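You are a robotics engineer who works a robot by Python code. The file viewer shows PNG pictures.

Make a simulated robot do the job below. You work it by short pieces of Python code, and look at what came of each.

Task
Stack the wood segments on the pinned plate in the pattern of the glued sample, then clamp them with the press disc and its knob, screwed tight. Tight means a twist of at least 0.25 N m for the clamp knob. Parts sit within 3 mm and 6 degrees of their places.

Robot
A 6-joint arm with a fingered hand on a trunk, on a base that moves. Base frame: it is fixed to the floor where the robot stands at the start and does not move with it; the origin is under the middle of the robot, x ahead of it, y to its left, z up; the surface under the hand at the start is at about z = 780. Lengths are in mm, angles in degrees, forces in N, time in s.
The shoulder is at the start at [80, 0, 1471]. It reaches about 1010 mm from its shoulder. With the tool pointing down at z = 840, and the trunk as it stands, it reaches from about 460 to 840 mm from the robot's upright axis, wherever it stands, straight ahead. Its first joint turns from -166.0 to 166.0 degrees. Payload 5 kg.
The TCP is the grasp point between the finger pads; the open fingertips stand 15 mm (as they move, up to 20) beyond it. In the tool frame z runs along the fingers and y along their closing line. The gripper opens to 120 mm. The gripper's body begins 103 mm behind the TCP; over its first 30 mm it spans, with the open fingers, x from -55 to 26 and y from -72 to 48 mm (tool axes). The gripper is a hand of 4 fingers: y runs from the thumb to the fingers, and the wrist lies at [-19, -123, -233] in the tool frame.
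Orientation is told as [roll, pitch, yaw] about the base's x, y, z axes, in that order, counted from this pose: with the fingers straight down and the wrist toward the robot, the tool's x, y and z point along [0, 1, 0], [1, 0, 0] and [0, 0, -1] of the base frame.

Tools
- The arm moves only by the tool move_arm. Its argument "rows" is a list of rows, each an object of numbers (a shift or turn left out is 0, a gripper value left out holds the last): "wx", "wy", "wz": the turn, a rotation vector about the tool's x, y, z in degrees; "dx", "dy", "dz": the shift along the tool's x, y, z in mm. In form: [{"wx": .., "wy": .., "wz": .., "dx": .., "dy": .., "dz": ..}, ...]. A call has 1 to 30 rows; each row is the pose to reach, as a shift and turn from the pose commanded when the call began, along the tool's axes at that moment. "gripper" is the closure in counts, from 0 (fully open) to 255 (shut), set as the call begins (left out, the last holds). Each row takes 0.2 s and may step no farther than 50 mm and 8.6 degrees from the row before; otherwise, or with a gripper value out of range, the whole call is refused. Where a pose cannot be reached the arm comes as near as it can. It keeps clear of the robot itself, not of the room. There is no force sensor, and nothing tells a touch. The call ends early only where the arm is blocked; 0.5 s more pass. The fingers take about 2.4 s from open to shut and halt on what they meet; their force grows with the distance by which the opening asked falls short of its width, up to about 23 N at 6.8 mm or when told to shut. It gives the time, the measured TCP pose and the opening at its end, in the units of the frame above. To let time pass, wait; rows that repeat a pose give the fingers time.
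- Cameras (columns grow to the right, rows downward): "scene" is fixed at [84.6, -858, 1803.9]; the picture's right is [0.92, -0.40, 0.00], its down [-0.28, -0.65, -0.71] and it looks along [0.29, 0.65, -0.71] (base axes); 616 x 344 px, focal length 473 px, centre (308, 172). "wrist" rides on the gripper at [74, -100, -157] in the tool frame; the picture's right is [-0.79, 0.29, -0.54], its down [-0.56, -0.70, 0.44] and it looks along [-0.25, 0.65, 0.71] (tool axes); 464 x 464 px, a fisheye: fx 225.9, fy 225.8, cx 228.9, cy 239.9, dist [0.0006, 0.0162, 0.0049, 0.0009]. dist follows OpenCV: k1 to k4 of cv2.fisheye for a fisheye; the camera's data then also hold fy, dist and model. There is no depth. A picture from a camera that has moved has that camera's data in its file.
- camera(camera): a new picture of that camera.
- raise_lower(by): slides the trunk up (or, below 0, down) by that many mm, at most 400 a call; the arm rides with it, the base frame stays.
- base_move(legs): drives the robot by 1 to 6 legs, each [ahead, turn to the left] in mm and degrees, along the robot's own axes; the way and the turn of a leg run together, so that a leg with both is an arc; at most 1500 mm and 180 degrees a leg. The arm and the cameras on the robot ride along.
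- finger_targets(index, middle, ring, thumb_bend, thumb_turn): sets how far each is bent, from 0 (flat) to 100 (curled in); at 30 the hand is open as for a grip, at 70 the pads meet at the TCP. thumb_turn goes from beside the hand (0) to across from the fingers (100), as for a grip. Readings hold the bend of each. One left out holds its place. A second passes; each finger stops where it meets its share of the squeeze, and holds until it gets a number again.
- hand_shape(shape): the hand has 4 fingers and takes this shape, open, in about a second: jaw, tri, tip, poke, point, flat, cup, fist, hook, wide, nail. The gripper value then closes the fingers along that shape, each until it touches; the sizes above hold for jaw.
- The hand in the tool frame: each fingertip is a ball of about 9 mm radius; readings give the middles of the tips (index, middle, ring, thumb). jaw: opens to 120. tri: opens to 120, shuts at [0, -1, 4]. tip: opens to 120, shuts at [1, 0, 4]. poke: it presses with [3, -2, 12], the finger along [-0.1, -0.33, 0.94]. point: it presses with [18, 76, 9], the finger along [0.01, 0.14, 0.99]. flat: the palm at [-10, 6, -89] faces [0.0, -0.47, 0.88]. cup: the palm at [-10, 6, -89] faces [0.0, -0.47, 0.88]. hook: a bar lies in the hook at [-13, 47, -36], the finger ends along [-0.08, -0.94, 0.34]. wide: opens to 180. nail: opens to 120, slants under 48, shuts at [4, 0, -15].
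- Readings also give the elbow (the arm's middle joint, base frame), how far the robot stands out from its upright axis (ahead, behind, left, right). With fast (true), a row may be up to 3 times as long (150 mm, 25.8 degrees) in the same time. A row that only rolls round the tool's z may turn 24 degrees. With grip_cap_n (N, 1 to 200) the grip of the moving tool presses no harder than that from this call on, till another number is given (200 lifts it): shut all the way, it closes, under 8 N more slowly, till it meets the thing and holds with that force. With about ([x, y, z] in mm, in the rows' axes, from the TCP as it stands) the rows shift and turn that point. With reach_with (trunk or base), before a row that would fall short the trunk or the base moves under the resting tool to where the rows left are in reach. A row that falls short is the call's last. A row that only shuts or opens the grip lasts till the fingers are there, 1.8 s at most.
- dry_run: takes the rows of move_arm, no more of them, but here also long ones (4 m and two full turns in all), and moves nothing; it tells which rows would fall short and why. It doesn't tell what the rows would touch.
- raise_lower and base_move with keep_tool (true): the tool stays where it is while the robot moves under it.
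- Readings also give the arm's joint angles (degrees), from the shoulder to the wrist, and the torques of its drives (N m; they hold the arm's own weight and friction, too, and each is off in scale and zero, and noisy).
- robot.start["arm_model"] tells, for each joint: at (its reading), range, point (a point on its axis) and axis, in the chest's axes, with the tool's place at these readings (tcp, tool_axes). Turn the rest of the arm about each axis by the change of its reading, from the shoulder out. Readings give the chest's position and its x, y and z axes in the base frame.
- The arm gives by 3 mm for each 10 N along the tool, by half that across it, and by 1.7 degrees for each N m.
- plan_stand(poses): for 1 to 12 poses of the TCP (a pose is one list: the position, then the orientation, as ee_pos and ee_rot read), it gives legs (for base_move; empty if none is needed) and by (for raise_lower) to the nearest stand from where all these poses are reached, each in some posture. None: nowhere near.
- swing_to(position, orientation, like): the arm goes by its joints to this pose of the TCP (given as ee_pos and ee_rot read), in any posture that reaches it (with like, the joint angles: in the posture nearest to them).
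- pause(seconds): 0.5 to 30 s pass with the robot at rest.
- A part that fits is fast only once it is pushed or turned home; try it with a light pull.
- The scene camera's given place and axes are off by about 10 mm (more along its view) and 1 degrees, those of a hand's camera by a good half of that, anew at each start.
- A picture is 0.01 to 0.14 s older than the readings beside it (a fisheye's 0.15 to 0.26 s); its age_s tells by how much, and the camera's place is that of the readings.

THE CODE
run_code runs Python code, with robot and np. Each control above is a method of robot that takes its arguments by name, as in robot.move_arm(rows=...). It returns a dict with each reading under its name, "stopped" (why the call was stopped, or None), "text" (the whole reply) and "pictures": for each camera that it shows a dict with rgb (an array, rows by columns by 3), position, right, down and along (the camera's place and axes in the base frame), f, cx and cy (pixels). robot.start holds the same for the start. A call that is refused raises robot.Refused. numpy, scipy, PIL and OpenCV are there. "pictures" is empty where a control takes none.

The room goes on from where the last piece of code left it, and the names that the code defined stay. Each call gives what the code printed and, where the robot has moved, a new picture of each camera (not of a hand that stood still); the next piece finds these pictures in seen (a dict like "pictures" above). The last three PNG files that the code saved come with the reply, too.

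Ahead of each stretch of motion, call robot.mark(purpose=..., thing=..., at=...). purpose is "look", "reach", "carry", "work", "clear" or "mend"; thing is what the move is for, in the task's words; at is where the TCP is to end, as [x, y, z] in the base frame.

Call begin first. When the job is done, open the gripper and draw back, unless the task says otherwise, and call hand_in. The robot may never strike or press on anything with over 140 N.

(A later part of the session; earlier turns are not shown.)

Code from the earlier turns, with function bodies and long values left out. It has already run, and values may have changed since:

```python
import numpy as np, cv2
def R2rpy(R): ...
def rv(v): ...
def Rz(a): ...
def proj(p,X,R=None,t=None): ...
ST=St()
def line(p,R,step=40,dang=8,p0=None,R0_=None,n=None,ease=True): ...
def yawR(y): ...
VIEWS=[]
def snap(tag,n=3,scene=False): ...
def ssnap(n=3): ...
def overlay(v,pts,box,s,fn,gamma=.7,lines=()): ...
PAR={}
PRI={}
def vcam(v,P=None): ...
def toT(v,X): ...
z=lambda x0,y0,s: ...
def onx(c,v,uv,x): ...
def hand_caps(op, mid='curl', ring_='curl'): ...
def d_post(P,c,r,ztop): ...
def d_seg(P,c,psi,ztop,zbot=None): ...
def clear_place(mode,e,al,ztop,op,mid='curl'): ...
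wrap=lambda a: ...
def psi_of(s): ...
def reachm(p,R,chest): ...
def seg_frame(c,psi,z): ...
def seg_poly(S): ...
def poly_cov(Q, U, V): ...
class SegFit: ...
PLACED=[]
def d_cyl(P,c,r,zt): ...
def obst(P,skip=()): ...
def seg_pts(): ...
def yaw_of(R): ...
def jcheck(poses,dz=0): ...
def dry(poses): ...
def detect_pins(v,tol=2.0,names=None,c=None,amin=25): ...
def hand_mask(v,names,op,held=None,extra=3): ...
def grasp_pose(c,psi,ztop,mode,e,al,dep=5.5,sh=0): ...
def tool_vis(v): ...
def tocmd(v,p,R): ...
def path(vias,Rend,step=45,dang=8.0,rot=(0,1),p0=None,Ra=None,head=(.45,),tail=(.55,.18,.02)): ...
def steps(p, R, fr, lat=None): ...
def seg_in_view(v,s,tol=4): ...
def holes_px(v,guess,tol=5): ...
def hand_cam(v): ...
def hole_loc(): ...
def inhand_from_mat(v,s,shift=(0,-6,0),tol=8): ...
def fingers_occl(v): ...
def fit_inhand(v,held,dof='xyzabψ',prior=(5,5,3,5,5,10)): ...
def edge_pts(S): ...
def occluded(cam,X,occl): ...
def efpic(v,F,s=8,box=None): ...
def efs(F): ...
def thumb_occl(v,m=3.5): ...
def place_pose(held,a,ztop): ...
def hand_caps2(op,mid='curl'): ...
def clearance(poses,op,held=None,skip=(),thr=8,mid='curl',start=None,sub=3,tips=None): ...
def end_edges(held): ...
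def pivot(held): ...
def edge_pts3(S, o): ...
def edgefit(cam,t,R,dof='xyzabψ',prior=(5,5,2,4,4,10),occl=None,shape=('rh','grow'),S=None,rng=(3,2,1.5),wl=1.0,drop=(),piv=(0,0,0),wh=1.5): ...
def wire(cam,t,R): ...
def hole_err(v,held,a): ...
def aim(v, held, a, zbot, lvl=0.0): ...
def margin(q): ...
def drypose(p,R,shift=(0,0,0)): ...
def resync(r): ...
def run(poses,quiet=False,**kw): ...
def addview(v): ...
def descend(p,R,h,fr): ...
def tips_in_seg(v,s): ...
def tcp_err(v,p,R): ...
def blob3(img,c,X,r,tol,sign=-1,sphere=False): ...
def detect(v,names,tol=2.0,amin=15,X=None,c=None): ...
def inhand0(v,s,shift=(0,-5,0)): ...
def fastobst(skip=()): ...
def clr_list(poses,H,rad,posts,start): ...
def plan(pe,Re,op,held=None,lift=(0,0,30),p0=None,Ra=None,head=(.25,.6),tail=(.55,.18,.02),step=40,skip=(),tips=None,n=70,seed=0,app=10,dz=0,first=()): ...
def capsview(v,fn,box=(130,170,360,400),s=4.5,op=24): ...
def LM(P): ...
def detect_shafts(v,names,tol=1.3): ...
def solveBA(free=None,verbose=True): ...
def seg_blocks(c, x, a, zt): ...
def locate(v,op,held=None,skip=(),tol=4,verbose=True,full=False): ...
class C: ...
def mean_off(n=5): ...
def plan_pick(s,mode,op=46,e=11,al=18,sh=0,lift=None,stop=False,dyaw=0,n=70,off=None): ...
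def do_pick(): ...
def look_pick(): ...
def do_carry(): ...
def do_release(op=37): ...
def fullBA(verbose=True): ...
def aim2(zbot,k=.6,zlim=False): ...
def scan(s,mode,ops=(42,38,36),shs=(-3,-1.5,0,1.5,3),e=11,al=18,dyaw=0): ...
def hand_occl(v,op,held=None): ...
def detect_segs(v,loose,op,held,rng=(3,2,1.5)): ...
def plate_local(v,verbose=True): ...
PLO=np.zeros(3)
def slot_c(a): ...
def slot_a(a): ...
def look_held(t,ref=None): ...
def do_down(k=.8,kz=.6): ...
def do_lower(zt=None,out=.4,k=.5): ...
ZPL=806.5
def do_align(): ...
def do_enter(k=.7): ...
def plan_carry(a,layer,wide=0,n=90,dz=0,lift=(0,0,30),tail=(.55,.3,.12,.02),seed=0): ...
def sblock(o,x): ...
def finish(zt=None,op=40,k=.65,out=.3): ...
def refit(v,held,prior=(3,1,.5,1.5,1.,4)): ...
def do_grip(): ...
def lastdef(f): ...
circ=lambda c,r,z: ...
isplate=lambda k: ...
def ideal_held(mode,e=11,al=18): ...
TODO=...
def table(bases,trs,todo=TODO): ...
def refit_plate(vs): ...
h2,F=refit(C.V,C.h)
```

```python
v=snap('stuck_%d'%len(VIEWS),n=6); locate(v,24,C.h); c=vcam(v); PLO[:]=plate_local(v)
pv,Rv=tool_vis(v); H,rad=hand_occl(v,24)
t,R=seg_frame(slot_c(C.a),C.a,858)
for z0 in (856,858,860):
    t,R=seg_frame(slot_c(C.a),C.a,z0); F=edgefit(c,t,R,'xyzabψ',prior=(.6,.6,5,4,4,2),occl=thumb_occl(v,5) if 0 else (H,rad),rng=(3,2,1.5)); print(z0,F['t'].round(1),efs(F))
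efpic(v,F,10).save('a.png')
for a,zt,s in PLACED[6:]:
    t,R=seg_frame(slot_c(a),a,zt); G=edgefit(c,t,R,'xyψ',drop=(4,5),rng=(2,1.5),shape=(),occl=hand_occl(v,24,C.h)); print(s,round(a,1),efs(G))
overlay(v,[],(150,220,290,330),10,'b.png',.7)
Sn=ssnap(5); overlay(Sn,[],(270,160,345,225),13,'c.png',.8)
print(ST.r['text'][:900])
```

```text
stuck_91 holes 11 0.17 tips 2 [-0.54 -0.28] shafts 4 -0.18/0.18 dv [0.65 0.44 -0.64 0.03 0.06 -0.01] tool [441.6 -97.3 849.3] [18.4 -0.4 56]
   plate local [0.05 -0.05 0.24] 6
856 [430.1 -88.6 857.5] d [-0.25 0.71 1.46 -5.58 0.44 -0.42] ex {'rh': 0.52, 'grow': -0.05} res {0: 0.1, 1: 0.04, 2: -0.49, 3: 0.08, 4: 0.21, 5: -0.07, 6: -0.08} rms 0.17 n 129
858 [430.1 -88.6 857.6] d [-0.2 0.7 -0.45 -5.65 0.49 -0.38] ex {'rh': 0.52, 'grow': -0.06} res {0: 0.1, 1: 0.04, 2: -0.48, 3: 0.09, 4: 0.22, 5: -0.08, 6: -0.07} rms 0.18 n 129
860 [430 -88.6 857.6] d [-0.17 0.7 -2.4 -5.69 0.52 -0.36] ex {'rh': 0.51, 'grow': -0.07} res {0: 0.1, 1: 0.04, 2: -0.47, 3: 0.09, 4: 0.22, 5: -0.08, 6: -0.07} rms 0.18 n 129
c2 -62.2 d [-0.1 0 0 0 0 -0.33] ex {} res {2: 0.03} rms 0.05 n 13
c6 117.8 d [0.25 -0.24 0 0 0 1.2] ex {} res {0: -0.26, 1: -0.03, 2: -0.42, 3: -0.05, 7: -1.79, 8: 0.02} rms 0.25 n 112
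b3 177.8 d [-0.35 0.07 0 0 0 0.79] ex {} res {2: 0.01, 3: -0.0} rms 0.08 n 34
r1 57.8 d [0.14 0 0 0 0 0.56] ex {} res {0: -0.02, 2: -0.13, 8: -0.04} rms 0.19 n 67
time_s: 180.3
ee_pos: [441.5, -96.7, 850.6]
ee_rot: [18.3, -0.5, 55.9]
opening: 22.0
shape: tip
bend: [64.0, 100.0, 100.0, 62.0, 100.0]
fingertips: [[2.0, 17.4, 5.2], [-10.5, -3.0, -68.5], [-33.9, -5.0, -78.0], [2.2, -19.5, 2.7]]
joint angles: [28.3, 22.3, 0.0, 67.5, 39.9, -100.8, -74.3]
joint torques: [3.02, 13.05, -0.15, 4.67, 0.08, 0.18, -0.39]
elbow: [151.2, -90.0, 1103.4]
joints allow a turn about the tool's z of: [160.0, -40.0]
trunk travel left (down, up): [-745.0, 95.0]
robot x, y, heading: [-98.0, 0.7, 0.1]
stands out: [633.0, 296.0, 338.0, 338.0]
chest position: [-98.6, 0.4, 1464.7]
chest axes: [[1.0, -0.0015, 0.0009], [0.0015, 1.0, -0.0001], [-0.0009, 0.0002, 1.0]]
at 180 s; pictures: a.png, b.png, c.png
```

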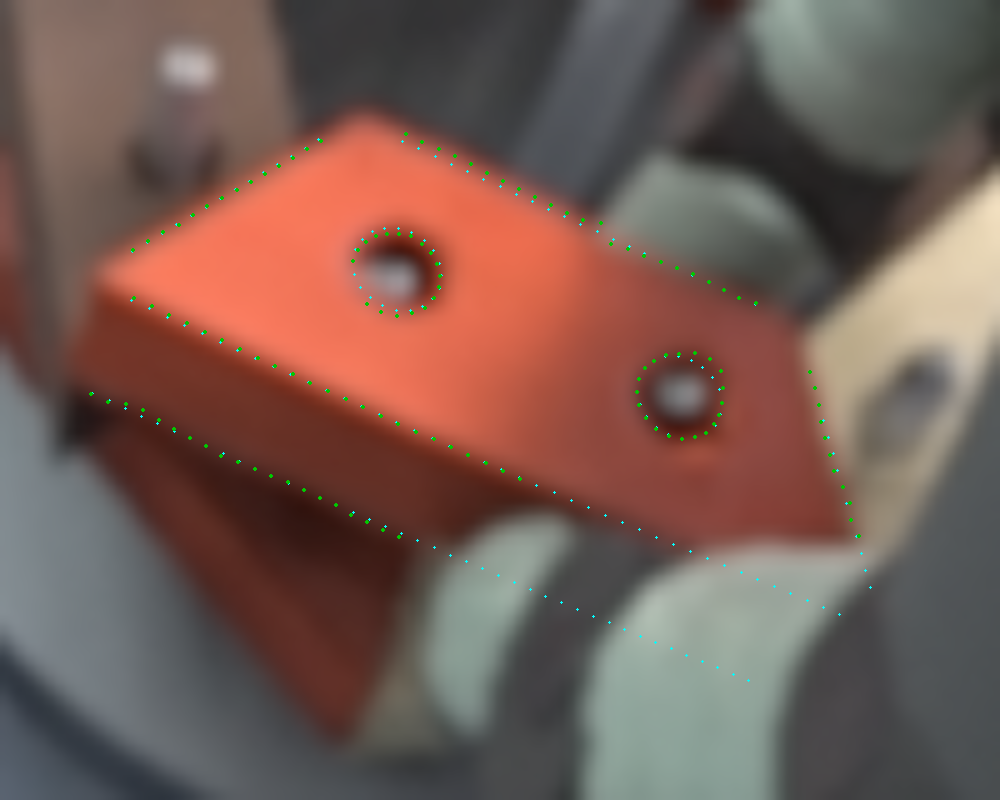

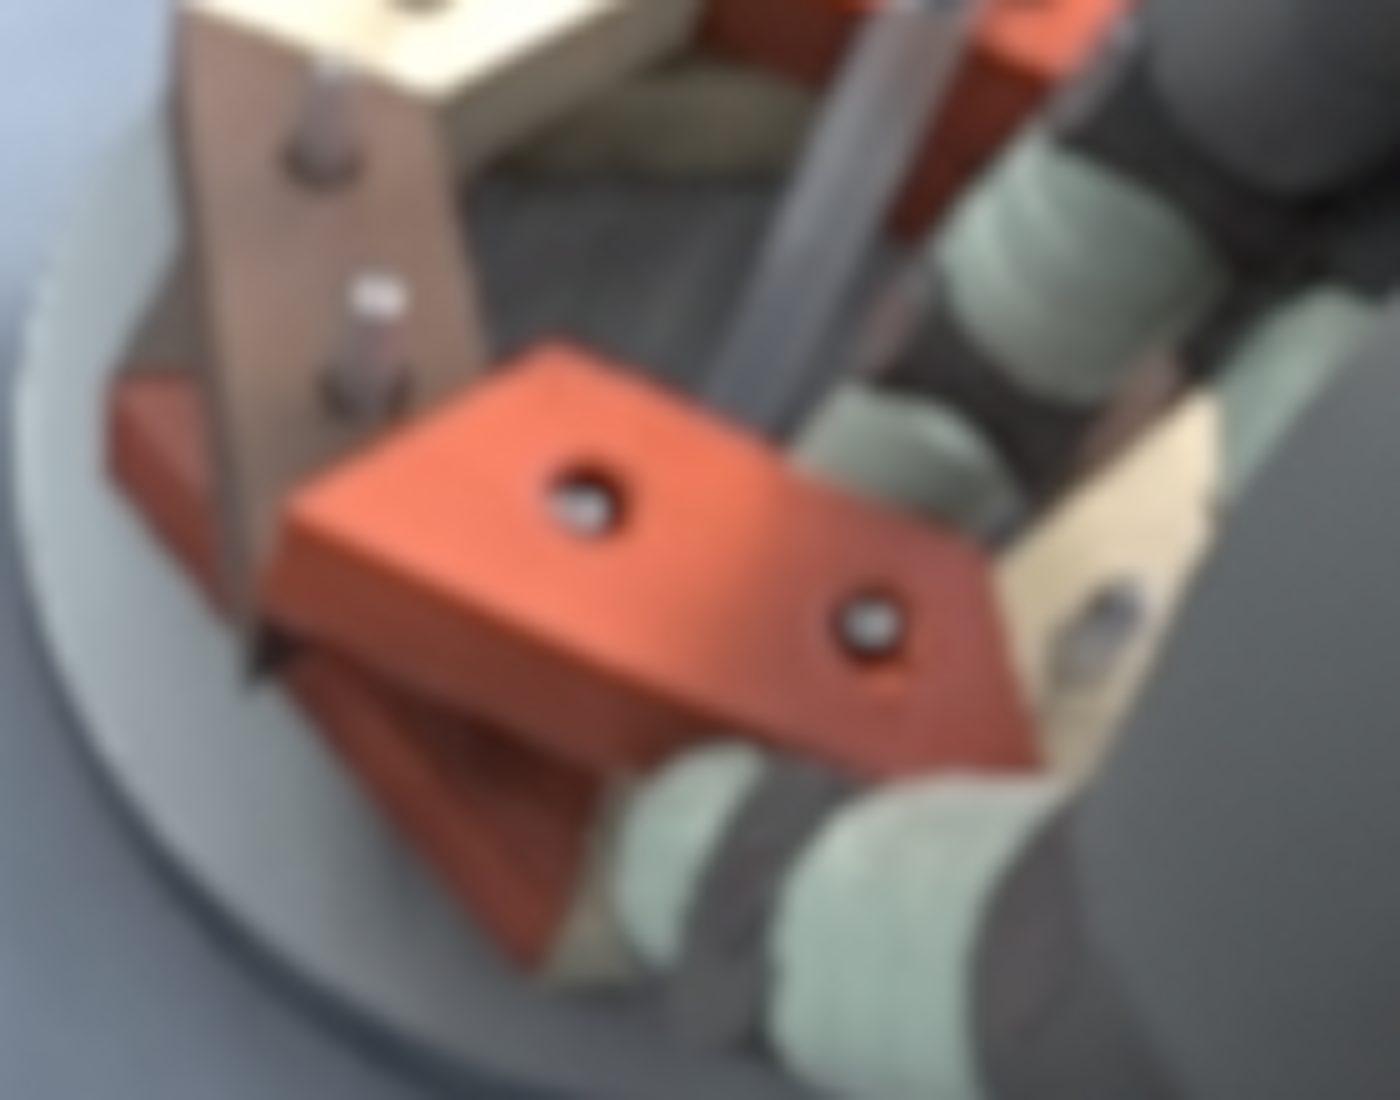

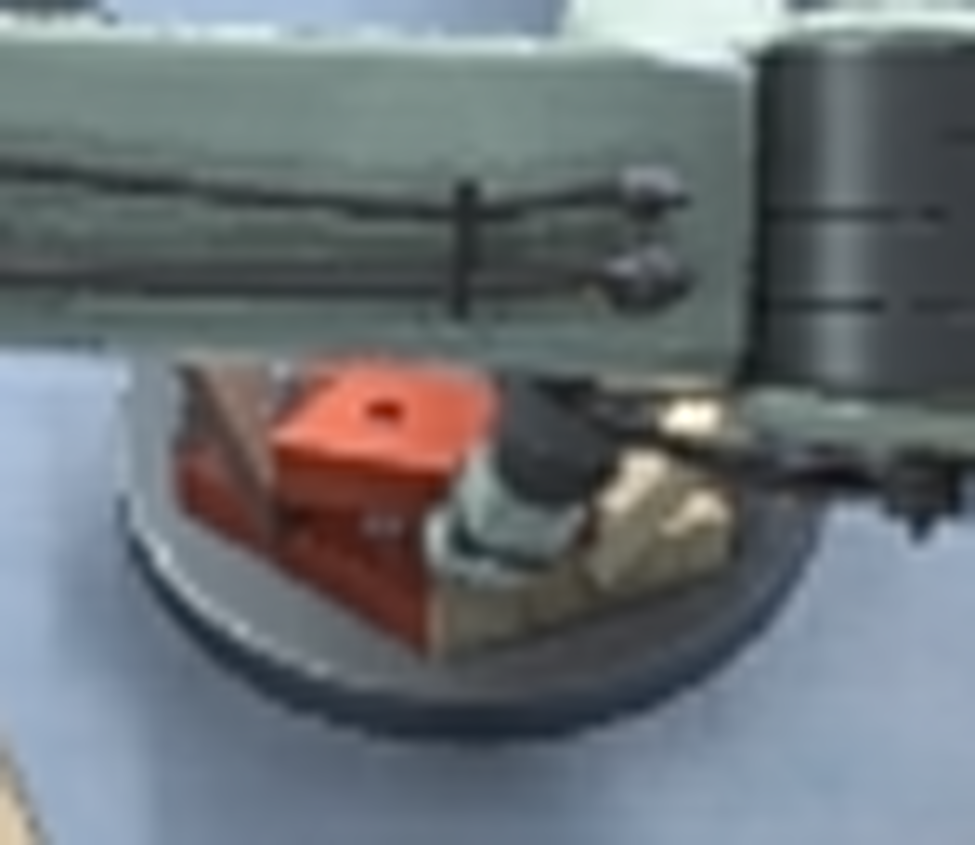

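```python
C.V=v; hS=(Rv.T@(F['t']-pv),Rv.T@F['R']); print(hS[0].round(1),C.h[0].round(1))
OFF=np.array([0,2.4,-.3]); Qo=Rv.T@v['cR']
def seg_goal(held,a,zbot,rad=0,al=0,tx=0,ty=0,tz=0):
    Rs=Rz(a)@rv([tx,ty,tz]); mid=np.r_[slot_c(a),zbot+9]+Rz(a)@np.array([rad,al,0]); t=mid+Rs@np.array([0,0,9.]); R=Rs@held[1].T; return t-R@held[0],R
for zb in (844,836,832,828): 
    p,R=seg_goal(hS,C.a,zb,.9,.5,-1.5); print(zb,p.round(1),R2rpy(R).round(1),clearance([(p,R)],24,tips=v['tips'],skip=('mat',),thr=7),clearance([(p,R)],38,skip=('mat',),thr=7))
print(pv.round(1),R2rpy(Rv).round(1))
```

```text
[16.3 0.8 -3.3] [13.7 0.2 3.5]
844 [441.5 -98.5 854.8] [14.2 0 56.3] {'rod': (6.9, 'ix', 0), 'pins': (3.9, 'ix', 0), 'placed': (2.5, 'ix', 0)} {'rod': (5.9, 'ix', 0), 'placed': (5.9, 'ix', 0)}
836 [441.5 -98.5 846.8] [14.2 0 56.3] {'rod': (6.9, 'ix', 0), 'pins': (3.9, 'ix', 0), 'placed': (-0.6, 'ix', 0)} {'rod': (5.9, 'ix', 0), 'placed': (3.1, 'ix', 0)}
832 [441.5 -98.5 842.8] [14.2 0 56.3] {'rod': (6.9, 'ix', 0), 'pins': (3.9, 'ix', 0), 'placed': (-0.6, 'ix', 0)} {'rod': (5.9, 'ix', 0), 'pins': (4.7, 'ring', 0), 'placed': (3.1, 'ix', 0)}
828 [441.5 -98.5 838.8] [14.2 0 56.3] {'rod': (6.9, 'ix', 0), 'pins': (2.0, 'mid', 0), 'placed': (-0.6, 'ix', 0)} {'rod': (5.9, 'ix', 0), 'pins': (2.0, 'mid', 0), 'placed': (3.1, 'ix', 0)}
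[441.6 -97.3 849.3] [18.4 -0.4 56]
at 180 s; pictures: none, as the robot has not moved
```

```python
p,R=seg_goal(hS,C.a,843.4,.9,.6,-1.5)
robot.mark(purpose='mend',thing='red wood segment',at=[float(x) for x in p])
pc,Rc=p+OFF*[1,-1,-1],R@Qo
print(pc-ST.cp)
ps=[(ST.cp+[0,0,4],ST.cR)]; ps+= [(a,b) for a,b in line(pc,Rc,p0=ps[0][0],R0_=ST.cR,n=3,ease=False)]; ps.append((pc+[0,0,-.05],Rc))
run(ps)
C.held=C.h=hS; C.offs=[]
C.V=snap('pp2_r5_%d'%len(VIEWS)); locate(C.V,24,hS); PLO[:]=plate_local(C.V); C.h,C.F=refit(C.V,hS,prior=(3,1,2,5,2,4)); C.e,C.zb=hole_err(C.V,C.h,C.a); efpic(C.V,C.F,10).save('a.png')
```

```text
[0.54 -1.37 10]
t 181.6 pos [440.8, -97.8, 855.2] rot [14.1, 0.2, 56.3] cmd [441.6 -100.9 854.4] [14 0.2 56.7] open 20.9 stop None
   tips [[2.0, 17.4, 5.2], [-10.5, -3.0, -68.5], [-33.9, -5.0, -78.0], [1.2, -19.3, 3.5]] q [27.9, 19.6, 0.0, 73.9, 38.7, -100.4, -74.7] chest z 1465.5
pp2_r5_92 holes 9 0.08 tips 1 [-0.14 -0.26] shafts 6 0.04/0.10 dv [0.22 0.53 0.23 -0.08 -0.02 0.01] tool [441 -97.7 854.3] [14 0.3 56.3]
   plate local [-0.06 -0.14 0.03] 7
    d [-0.06 0.33 -0.86 -1.69 0.29 1.47] ex {'rh': 0.19, 'grow': -0.13} res {0: 0.12, 1: -0.05, 2: -0.34, 3: 0.08, 4: 0.03, 5: -0.02, 6: -0.07} rms 0.18 n 129
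   hole err (radial,along) [[1.0, -0.41], [0.39, -0.45]] world [-0.73 -0.36] bottom z [843.7 842.4] rot [-3 0 1.4] act-cmd [-0.6 3.2 -0.1]
at 182 s; pictures: scene, wrist, a.png
```

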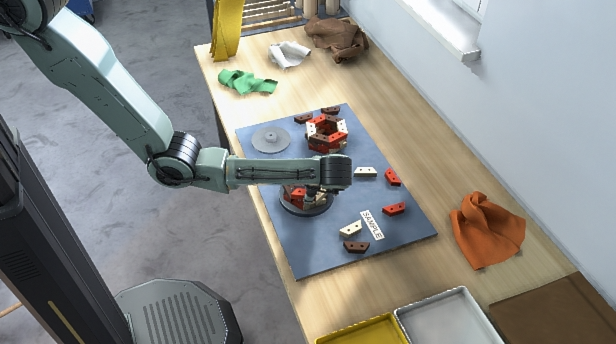

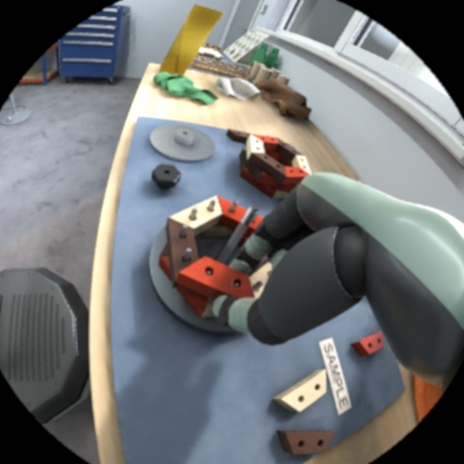

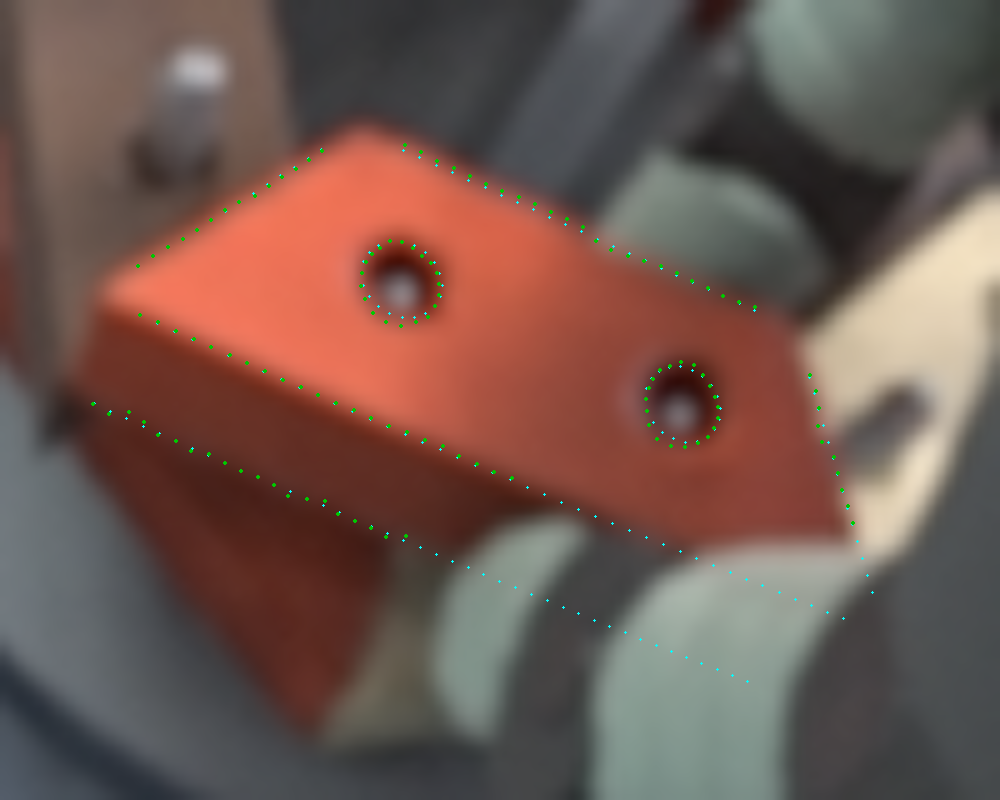

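```python
Rs=Rz(C.a); pv,Rv=tool_vis(C.V); ts=pv+Rv@(C.h[0]+C.h[1]@np.array([0,0,-9.]))
Q=Rs@rv([1.5,0,0])@Rs.T; pc=ST.cp+(Q@(pv-ts)-(pv-ts))+Rs@np.array([.1,1.3,0]); Rc=Q@ST.cR
run([(pc,Rc)]+descend(pc-[0,0,7.5],Rc,7.5,[1,2,2.5,2,.05]))
C.V=snap('in_r5_%d'%len(VIEWS)); locate(C.V,24,C.h); PLO[:]=plate_local(C.V); h3,C.F=refit(C.V,C.h,prior=(3,1,2,5,2,4)); C.e,C.zb=hole_err(C.V,h3,C.a); efpic(C.V,C.F,10).save('a.png')
```

```text
t 182.8 pos [442.0, -97.9, 849.9] rot [12.8, -0.1, 56.4] cmd [442.6 -101.7 847.3] [12.5 0.2 56.7] open 20.9 stop None
   tips [[2.0, 17.4, 5.2], [-10.5, -3.0, -68.5], [-33.9, -5.0, -78.0], [1.2, -19.3, 3.5]] q [27.9, 18.9, 0.0, 73.9, 38.7, -99.0, -76.0] chest z 1464.3
in_r5_93 holes 10 0.13 tips 1 [-0.25 -0.26] shafts 7 -0.01/0.06 dv [-0.54 -0.83 0.75 -0.14 0.19 -0.02] tool [441.5 -97.6 849.8] [12.8 0 56.3]
   plate local [-0.01 -0.07 0.06] 8
    d [-0.11 -0.46 0.08 -1.35 -0.65 0.51] ex {'rh': 0.73, 'grow': -0.07} res {0: -0.09, 1: 0.02, 2: 0.07, 3: 0.14, 4: -0.02, 5: 0.0, 6: -0.11} rms 0.16 n 131
   hole err (radial,along) [[0.89, -0.39], [0.02, -0.45]] world [-0.6 -0.16] bottom z [839.3 837.9] rot [-3.1 -0.4 2] act-cmd [-1.1 4.1 2.5]
at 183 s; pictures: scene, wrist, a.png
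```

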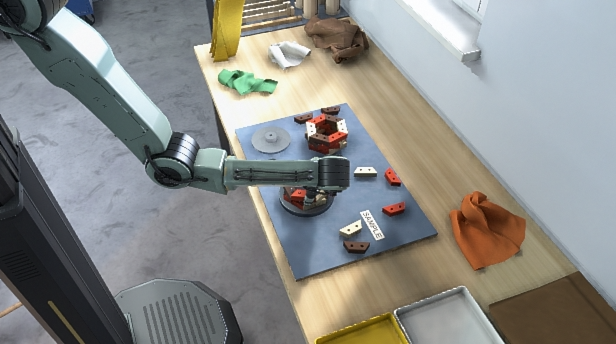

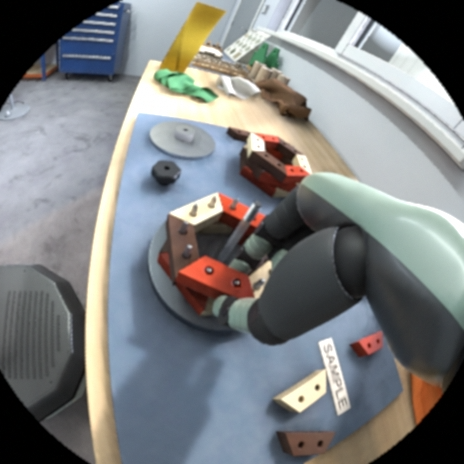

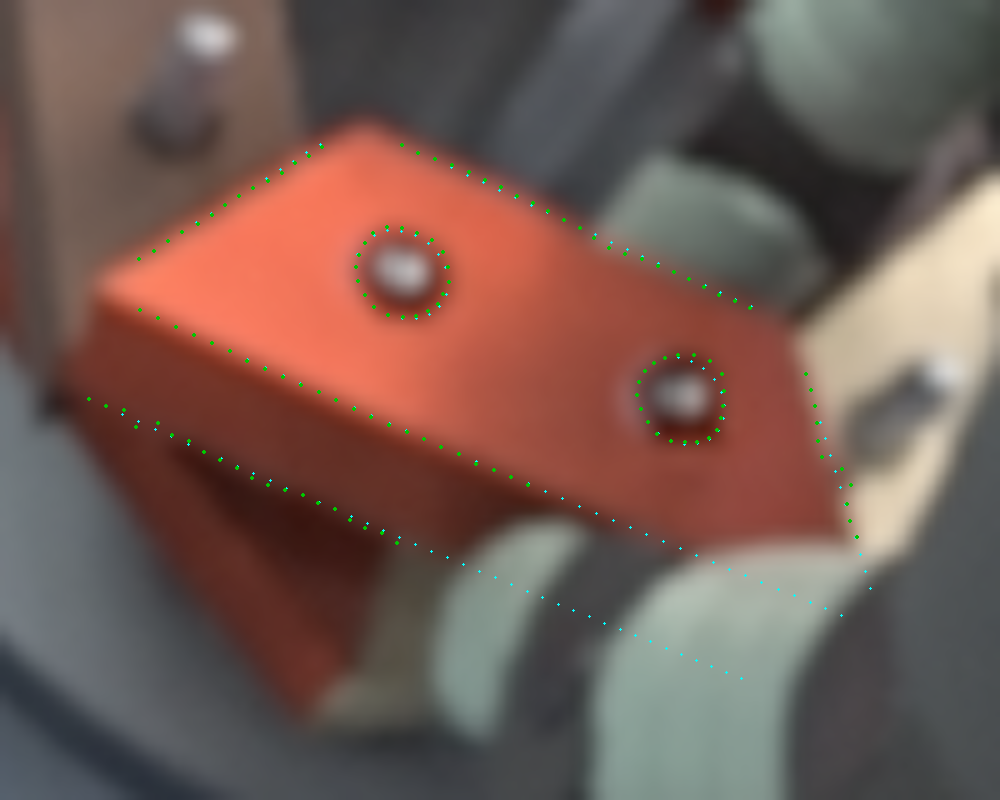

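```python
C.h=h3; do_release(38)
```

```text
t 184.5 pos [443.8, -99.2, 848.4] rot [12.6, -0.2, 56.2] cmd [442.6 -101.7 847.3] [12.5 0.2 56.7] open 39.5 stop None
   tips [[0.2, 29.1, 5.0], [-11.9, -5.0, -56.0], [-32.5, -8.0, -66.0], [0.0, -28.1, 2.9]] q [28.0, 19.0, 0.0, 73.8, 38.6, -98.8, -76.1] chest z 1466.3
rel_r5_94 holes 9 0.11 tips 2 [-0.06 -0.09] shafts 5 -0.18/0.18 dv [-0.39 1.08 0.49 -0.08 0.11 0.09] tool [443.2 -99.5 847.6] [12.6 0.1 56.3]
at 185 s; pictures: scene, wrist, c.png
```

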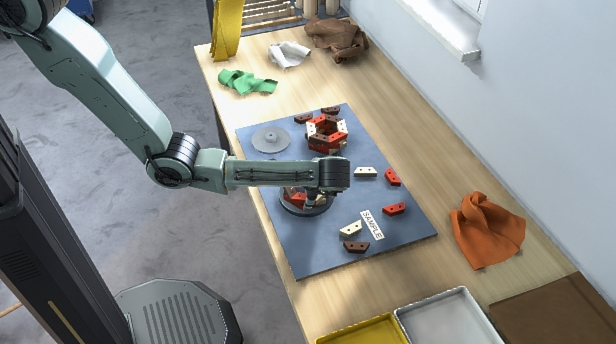

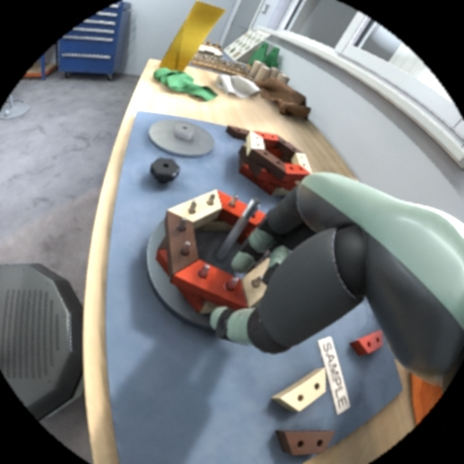

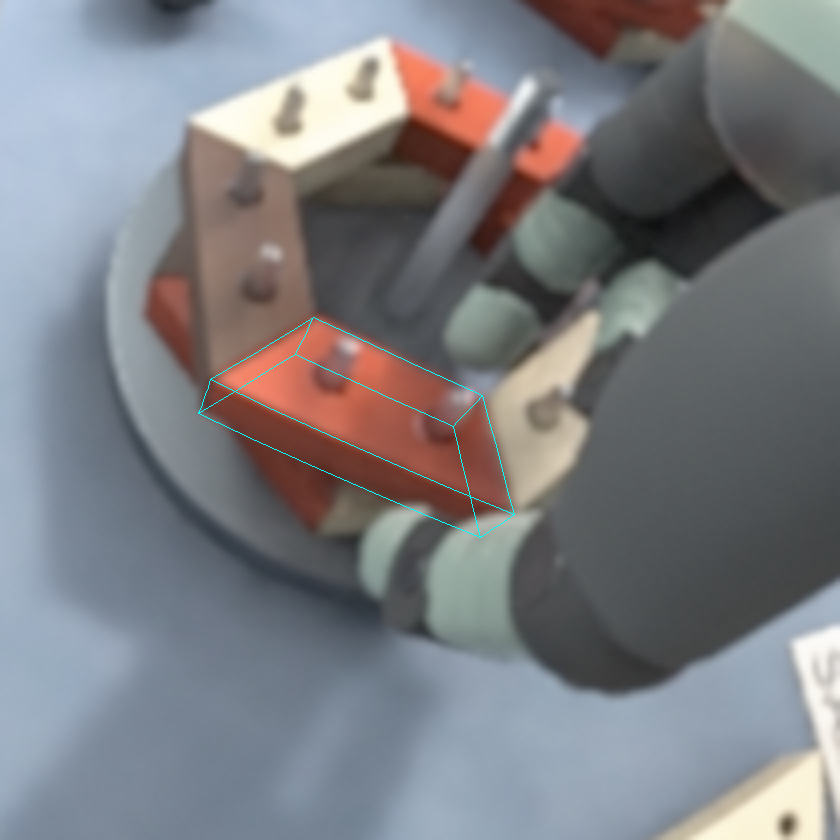

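```python
PLO[:]=0; refit_plate(VIEWS[-14:])
table((0,15,30),(-130,-115,-100,-85),TODO[2:3])
table((-90,-80,-70,-60),(-130,-115,-100,-85),TODO[3:])
```

```text
cost 65.2 546
pl [454.51 -48.51 12.88 856.97 808.24 901.07] +- [0.1 0.14 0.1 0.02 0.02 0.02]
b2 T   -2 b0: -99/20  -99/19  -99/18  -99/17  | b15:  23/17   23/16  -99/15  -99/14  | b30:  21/14   22/13   24/12   22/11 
b6 T   28 b-90: -99/14  -99/16  -99/18  -99/19  | b-80:   3/13  -99/15  -99/17  -99/19  | b-70:   1/13    3/14  -99/16  -99/18  | b-60:  -1/12    1/14    4/16  -99/17 
c1 T  -32 b-90:   7/25    9/26   11/25   13/24  | b-80:   6/23    8/24   10/23   12/22  | b-70:   5/22    7/22    9/21   10/20  | b-60:   4/21    6/20    8/19    9/18 
r4 T  -92 b-90:  44/8    46/10   48/12   44/14  | b-80:  43/8    45/10   47/12   48/14  | b-70:  42/8    44/10   46/12   48/14  | b-60:  40/8    42/10   44/12   47/14 
b1 F -152 b-90:   5/6     6/8     8/10   10/12  | b-80:   3/5     5/7     7/9     9/11  | b-70:   2/5     4/6     6/8     8/10  | b-60:   1/4     3/6     5/8     6/9  
c5 F  148 b-90:  26/8    28/7    30/6    32/5   | b-80:  26/6    28/5    30/4    32/3   | b-70:  26/4    28/3    30/1    30/0   | b-60:  25/2    28/0    28/-1   28/-2 
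r6 F   88 b-90:  26/1    28/3    29/4    31/6   | b-80:  25/0    27/2    29/4    31/6   | b-70:  24/-0   26/2    28/3    30/5   | b-60:  24/-1   25/1    27/3    29/5
at 185 s; pictures: none, as the robot has not moved
```

```python
scan('b2','T',ops=(46,42),shs=(-1.5,0,1.5),e=11)
C.s,C.mode,C.op='b2','T',46
C.p,C.R=grasp_pose(PAR['b2'],psi_of('b2'),PAR['g'][0],'T',11,18); d,Q=mean_off(14); print(d.round(2)); C.pc,C.Rc=C.p+d,C.R@Q
DB=123; DT=-95
goal=C.pc+[0,0,26]-np.array([DB,0,DT]); print(goal,R2rpy(C.R))
Rb=yawR(yaw_of(ST.cR))
ps=plan(goal,C.Rc,40,lift=(0,-1,80),head=(.15,.35,.55,.7),tail=(.6,.25),first=[ST.cp+[0,-.3,10]],n=120,app=2)
print([p.round(0).tolist() for p,R in ps]); print(clearance(ps,40,thr=25,start=(ST.cp,ST.cR),skip=('mat',))); print(dry(ps)[:200])
print(clearance([(goal+[k,0,0],C.R) for k in np.linspace(0,DB,6)]+[(goal+[DB,0,k],C.R) for k in np.linspace(0,DT,6)],46,thr=40,skip=('mat',)))
```

```text
b2 46 -1.5: | 0: | 1.5:b2=8.0
b2 42 -1.5:b2=7.7 | 0:b2=7.6 | 1.5:b2=6.1
[0.14 -2.06 -1.01]
[574.52 248.63 926.95] [18 0 75.09]
   plan rows 15 clear [4 8 8 12 22 40 9999 9999 9999 9999 9999 9999 9999 9999 9999] joints (np.float64(5.9), 4, np.float64(10.2), array([-9, 47, 37, 41, -85, -64]))
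[[443.0, -102.0, 853.0], [443.0, -102.0, 867.0], [443.0, -102.0, 889.0], [443.0, -103.0, 917.0], [453.0, -80.0, 942.0], [470.0, -45.0, 950.0], [487.0, -9.0, 954.0], [502.0, 28.0, 954.0], [516.0, 65.0, 951.0], [530.0, 103.0, 947.0], [542.0, 140.0, 941.0], [555.0, 178.0, 936.0], [566.0, 216.0, 931.0], [572.0, 239.0, 928.0], [575.0, 249.0, 927.0]]
{'rod': (8.0, 'ix', 0), 'pins': (9.5, 'ix', 1), 'placed': (0.7, 'ix', 0)}
every row is in reach
fingertips at the last pose, as now bent (base frame): [[582.0, 279.0, 924.0], [602.0, 238.0, 978.0], [624.0, 229.0, 981.0], [568.0, 223.0, 926.0]]
{'b2': (18.2, 'ix', 11), 'sample': (32.7, 'th', 11)}
at 185 s; pictures: scene, wrist
```

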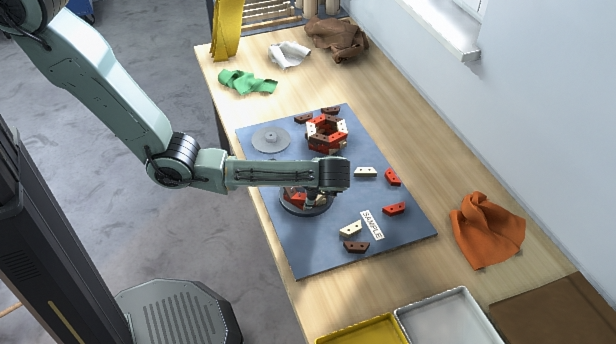

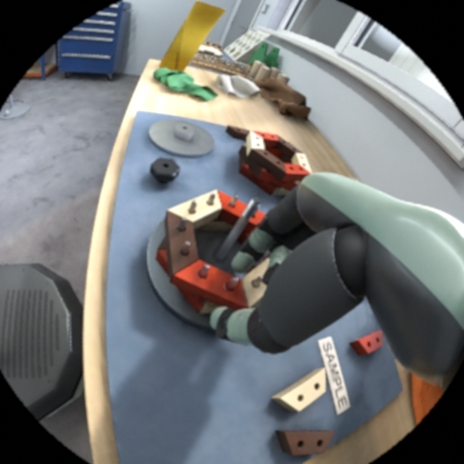

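```python
robot.mark(purpose='reach',thing='brown wood segment',at=[float(x) for x in C.p])
run(ps)
r=robot.base_move(legs=[[DB,0]]); resync(r)
if r['stopped'] is None and abs(ST.cp[0]-C.pc[0])<8 and abs(ST.cp[1]-C.pc[1])<8:
    r=robot.raise_lower(by=float(np.round(C.p[2]+27-ST.cp[2]))); resync(r)
    C.V=snap('at_b2_%d'%len(VIEWS)); locate(C.V,40,skip=('b2',),tol=6); print(seg_in_view(C.V,'b2'),tips_in_seg(C.V,'b2'),tcp_err(C.V,C.p,C.R))
```

```text
t 188.0 pos [573.5, 252.4, 927.0] rot [17.8, 0.1, 75.1] cmd [574.5 248.6 927] [17.9 0.1 75.4] open 39.5 stop None
   tips [[0.2, 29.1, 5.0], [-11.9, -5.0, -56.0], [-33.3, -8.5, -65.5], [0.0, -28.1, 2.9]] q [-9.7, 46.2, 0.0, 38.8, 40.6, -84.8, -63.1] chest z 1466.3
t 189.7 pos [694.3, 253.1, 925.4] rot [18.0, 0.2, 75.3] cmd [694.3 253.1 925.4] [18 0.2 75.3] open 39.5 stop None
   tips [[0.2, 29.1, 5.0], [-11.9, -5.0, -56.0], [-33.3, -8.5, -65.5], [0.0, -28.1, 2.9]] q [-9.7, 46.2, 0.0, 38.8, 40.6, -84.7, -63.2] chest z 1465.5
   base [21.9, 0.2, -0.1]
t 191.3 pos [692.7, 253.3, 836.8] rot [17.9, 0.1, 75.3] cmd [692.7 253.3 836.8] [17.9 0.1 75.3] open 39.5 stop None
   tips [[0.2, 29.1, 5.0], [-11.9, -5.0, -56.0], [-33.3, -8.5, -65.5], [0.0, -28.1, 2.9]] q [-9.7, 46.2, 0.0, 38.8, 40.6, -84.7, -63.2] chest z 1374.5
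   base [21.8, 0.2, -0.1]
at_b2_95 holes 3 0.16 tips 0  shafts 0 0.00/0.00 dv [2.45 -0.83 -0.22 -0 -0.01 0.09] tool [694.3 252 836.8] [17.8 0 75.3]
{} [[30.3, -7.7, 23.6], [-26.9, -8.7, 25.5]] tcp err (x,y,up) [3.3 0.5 29.8] rot [-0.1 -0.2 0.2]
at 191 s; pictures: scene, wrist
```

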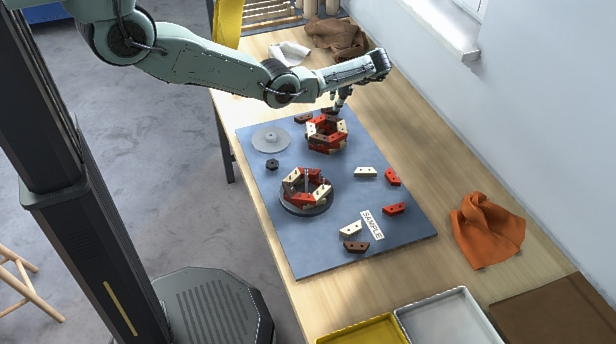

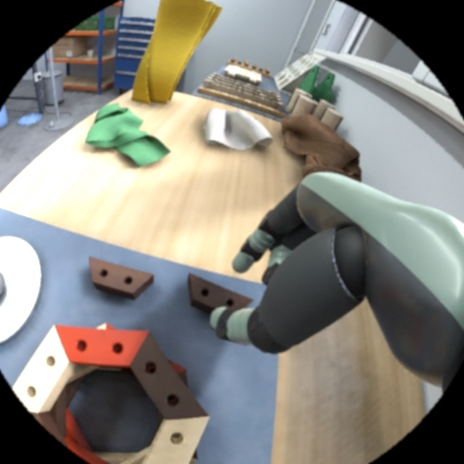

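```python
v=C.V; key='v_'+v['tag']; print(PRI[key])
PRI[key]=(PRI[key][0],np.array([4,4,1.5,.15,.15,.3]))
for i in range(2): o=locate(v,40,skip=('b2',),tol=5)
c=vcam(v); X=LM(PAR); print({k:(proj(c,X[k])-o[k][0]).round(2).tolist() for k in o})
print(seg_in_view(v,'b2'),tips_in_seg(v,'b2'),tcp_err(v,C.p,C.R))
L=wire(c,*seg_frame(PAR['b2'],psi_of('b2'),PAR['g'][0]))+wire(c,*seg_frame(PAR['b1'],psi_of('b1'),PAR['g'][0]))
overlay(v,[proj(c,X['s%d'%i]) for i in range(1,13)],(0,220,290,464),4,'a.png',.7,lines=L)
```

```text
(array([0, 0, 0, 0, 0, 0]), array([2, 2, 1.2, 0.25, 0.25, 0.3]))
at_b2_95 holes 3 0.17 tips 0  shafts 0 0.00/0.00 dv [2.46 -0.85 -0.22 0 -0 0.08] tool [694.3 252 836.8] [17.8 0 75.3]
at_b2_95 holes 3 0.17 tips 0  shafts 0 0.00/0.00 dv [2.46 -0.85 -0.22 0 -0 0.08] tool [694.3 252 836.8] [17.8 0 75.3]
{'b1a': [-0.15, -0.07], 'b1b': [0.22, 0.14], 'b2a': [-0.05, -0.05]}
{} [[30.3, -7.7, 23.6], [-26.9, -8.7, 25.5]] tcp err (x,y,up) [3.3 0.5 29.8] rot [-0.1 -0.1 0.2]
at 191 s; pictures: a.png
```

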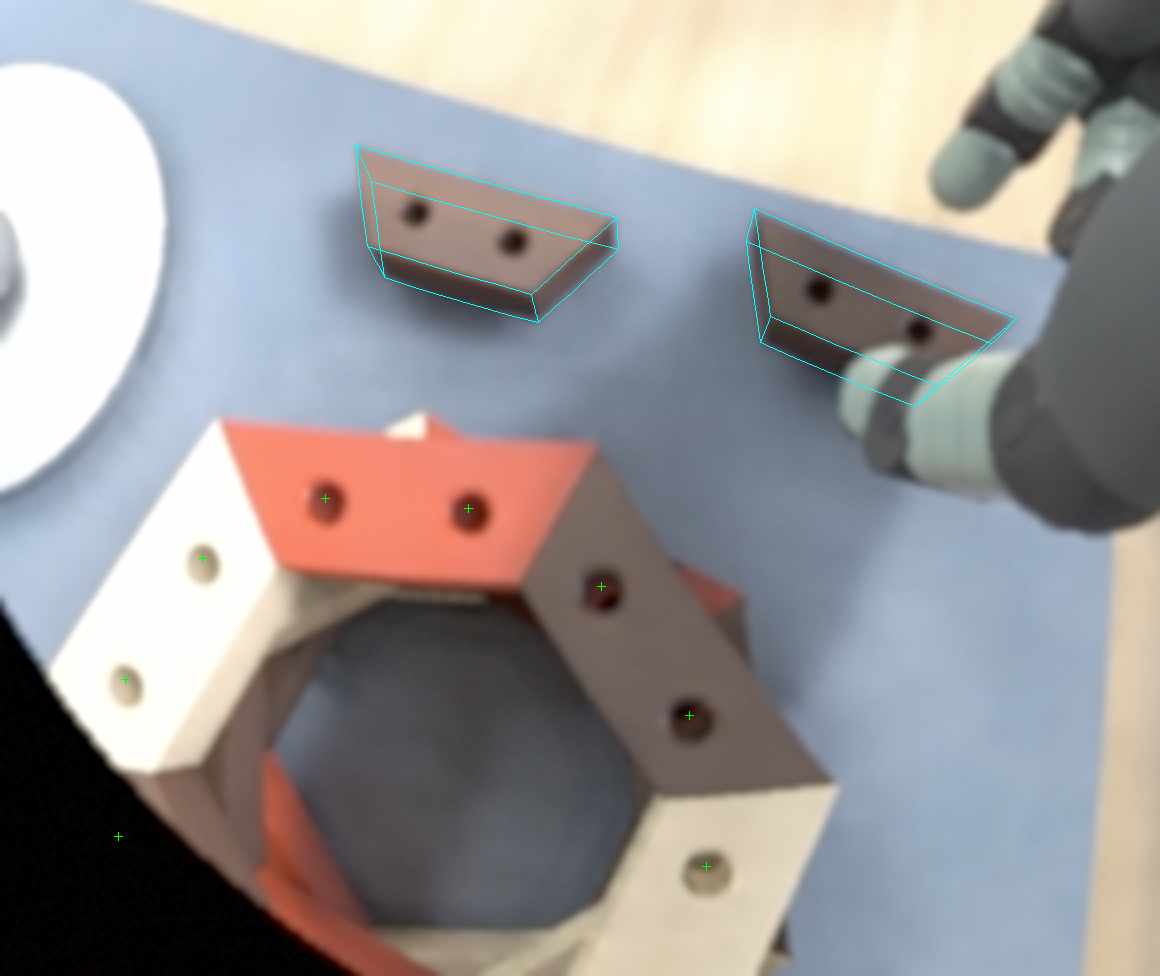

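```python
C.op=40; do_down()
pv,Rv=tool_vis(C.V)
if np.abs(pv-C.p).max()<3.5:
    do_grip(); plan_carry(-2,2,n=160,lift=(0,0,62))
    print([p.round(0).tolist() for p,R in C.ps]); print(clearance(C.ps,24,C.held,thr=20,start=(ST.cp,ST.cR),skip=('mat',),tips=C.V['tips']))
```

```text
t 193.2 pos [697.0, 250.5, 807.3] rot [17.9, 0.0, 75.3] cmd [696.1 251.3 806.6] [18.1 0.1 75.1] open 39.4 stop None
   tips [[1.3, 28.8, 4.8], [-11.9, -5.0, -56.0], [-33.3, -8.5, -65.5], [0.0, -28.1, 2.9]] q [-9.4, 50.5, 0.0, 25.1, 41.6, -77.7, -69.7] chest z 1374.5
at_b2_96 holes 4 0.13 tips 0  shafts 0 0.00/0.00 dv [0.56 -1.07 -0.06 -0 -0.02 0.15] tool [697.3 249.3 807.6] [17.9 0.1 75.3]
   {} [[28.1, -10.3, -5.1], [-28.8, -12.3, -3.6]] tcp err (x,y,up) [-0.3 -1.3 0.7] rot [-0.1 -0.1 0.2]
t 193.9 pos [697.5, 249.3, 808.1] rot [17.8, 0.2, 75.2] cmd [696.1 251.3 806.6] [18.1 0.1 75.1] open 23.1 stop None
   tips [[2.0, 20.3, 5.0], [-11.9, -5.0, -56.0], [-33.3, -8.5, -65.5], [1.8, -26.6, 4.5]] q [-9.4, 50.5, 0.0, 25.2, 41.3, -77.9, -69.5] chest z 1374.5
t 194.8 pos [695.3, 250.5, 807.8] rot [17.8, 0.2, 75.2] cmd [696.1 251.3 806.6] [18.1 0.1 75.1] open 16.7 stop None
   tips [[1.4, 13.9, 5.0], [-11.1, -4.2, -60.6], [-32.5, -8.0, -71.3], [0.6, -23.0, 3.7]] q [-9.4, 50.5, 0.0, 25.2, 41.3, -77.8, -69.5] chest z 1374.5
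grip_b2_97 holes 2 0.24 tips 0  shafts 0 0.00/0.00 dv [1.68 -2.57 0.25 0 0.07 0.06] tool [697.1 248.2 807.1] [17.9 0.4 75.2]
   dz 0.52
   hole dist 25.26 turn -2.4 in hand [13.5 -3.5 3.2] 
    planar d [0.42 -0.13 0 0 0 -0.18] ex {'rh': 0.07, 'grow': -0.13} res {0: 0.01, 2: 0.07, 4: 0.05, 5: -0.08, 8: 0.5} rms 0.17 n 101 
    free d [0.16 -0 -0.08 0.09 -1.96 0.11] ex {'rh': 0.05, 'grow': -0.34} res {0: -0.03, 2: 0.13, 4: 0.04, 5: -0.08, 8: 0.09} rms 0.16 n 101
   plan rows 16 clear [32 33 39 26 23 27 30 32 34 35 38 24 14 9 6 6] joints (np.float64(18.5), 7, np.float64(16.5), array([29, -4, 124, 30, -92, -15]))
   every row is in reach
   down [(872, {}), (848, {'placed': (0.2, 'th', 0)}), (842.5, {'placed': (-0.3, 'th', 0)})]
[[696.0, 251.0, 817.0], [696.0, 251.0, 841.0], [693.0, 246.0, 874.0], [672.0, 217.0, 883.0], [652.0, 186.0, 887.0], [633.0, 155.0, 890.0], [615.0, 123.0, 892.0], [598.0, 90.0, 894.0], [581.0, 57.0, 896.0], [563.0, 25.0, 898.0], [546.0, -8.0, 899.0], [526.0, -39.0, 899.0], [514.0, -55.0, 893.0], [508.0, -62.0, 885.0], [505.0, -65.0, 882.0], [505.0, -65.0, 881.0]]
{'rod': (10.7, 'th', 14), 'pins': (5.6, 'seg', 15)}
at 195 s; pictures: scene, wrist, a.png
```

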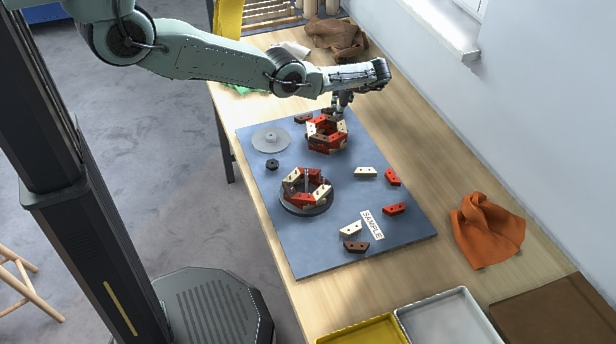

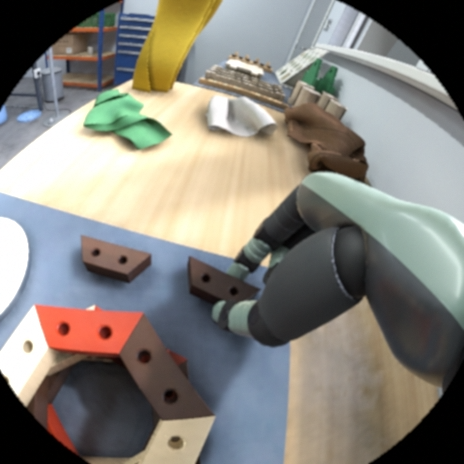

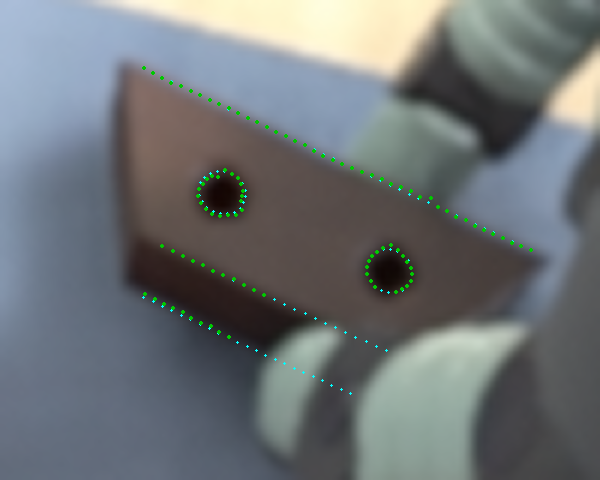

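```python
def neigh(v,a,layer):
    c=vcam(v); out={}
    for b,zt,s in PLACED:
        sg=wrap(b-a)
        if abs(zt-(ZPL+18*layer))<1 and abs(abs(sg)-60)<5:
            t,R=seg_frame(slot_c(b),slot_a(b),zt); G=edgefit(c,t,R,'xyψ',prior=(1,1,1,1,1,2),drop=(4,5) if layer<3 else (),rng=(2,1.5),shape=(),occl=hand_occl(v,24,C.h))
            k=-np.sign(sg); n=np.array([-.5,k*.866]); d=G['d']; w=np.radians(d[5])
            intr=[float((d[:2]+w*np.array([-y,x]))@n) for x,y in((12,k*34.3),(-12,k*20.5))]
            print('   neighbour',s,'side %+d'%np.sign(sg),'intrudes (outer,inner)',np.round(intr,2),efs(G)); out[int(np.sign(sg))]=max(intr)
    return out
do_carry()
if np.abs(C.e).max()<4.5: do_align(); neigh(C.V,C.a,2)
overlay(C.V,[],(120,220,330,430),5,'a.png',.7)
```

```text
t 198.6 pos [503.8, -64.8, 881.9] rot [17.9, 0.5, 0.6] cmd [505 -65 881.2] [17.9 0.5 0.8] open 17.0 stop None
   tips [[2.3, 16.1, 5.1], [-11.1, -2.5, -68.7], [-32.7, -5.2, -78.3], [2.3, -22.4, 4.3]] q [29.0, -4.5, 0.0, 123.7, 30.4, -91.7, -14.9] chest z 1374.5
pp_b2_98 holes 20 0.13 tips 6 [0.01 0.08] shafts 0 0.00/0.00 dv [-0.7 -0.82 -0.42 0.05 0.04 0.05] tool [504.3 -65.1 879.9] [18 0.7 0.7]
   plate local [-0 0.03 -0.02] 6
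    shifted 2.3
    d [-0.67 0.87 0.02 1.14 0.9 -2.82] ex {'rh': 0.33, 'grow': -0.37} res {0: 0.05, 2: -0.02, 4: 0.02, 5: -0.02, 8: -0.01} rms 0.14 n 104
   hole err (radial,along) [[0.14, 0.06], [1.34, 0.02]] world [0.74 0.01] bottom z [863.1 863.6] rot [1.2 1.1 -2.7] act-cmd [-0.7 -0.1 -1.2]
   corr [-0 0.1 -2]
pp2_b2_99 holes 21 0.08 tips 6 [-0.01 0.06] shafts 0 0.00/0.00 dv [0.63 -0.99 -0.78 0.07 0.09 0.12] tool [505.4 -65.7 878.7] [17.9 0.6 3.4]
   plate local [-0.01 0.01 -0.01] 6
    shifted 1.8
    d [-0.38 0.27 -0.03 0.33 0.35 -1.82] ex {'rh': 0.36, 'grow': -0.33} res {0: 0.06, 2: -0.08, 4: 0.08, 5: -0.04, 8: 0.02} rms 0.12 n 101
   hole err (radial,along) [[1.22, -1.42], [0.77, -1.43]] world [0.94 -1.46] bottom z [861.8 861.9] rot [0.3 0.5 1] act-cmd [0.5 -0.8 -0.5]
   neighbour c2 side -1 intrudes (outer,inner) [0.08 -0.12] d [0.24 0 0 0 0 0.42] ex {} res {0: -0.02} rms 0.04 n 6
   neighbour r1 side +1 intrudes (outer,inner) [0.31 0.01] d [-0.31 0.17 0 0 0 -0.62] ex {} res {0: 0.06, 3: 0.07} rms 0.16 n 44
at 200 s; pictures: scene, wrist, a.png
```

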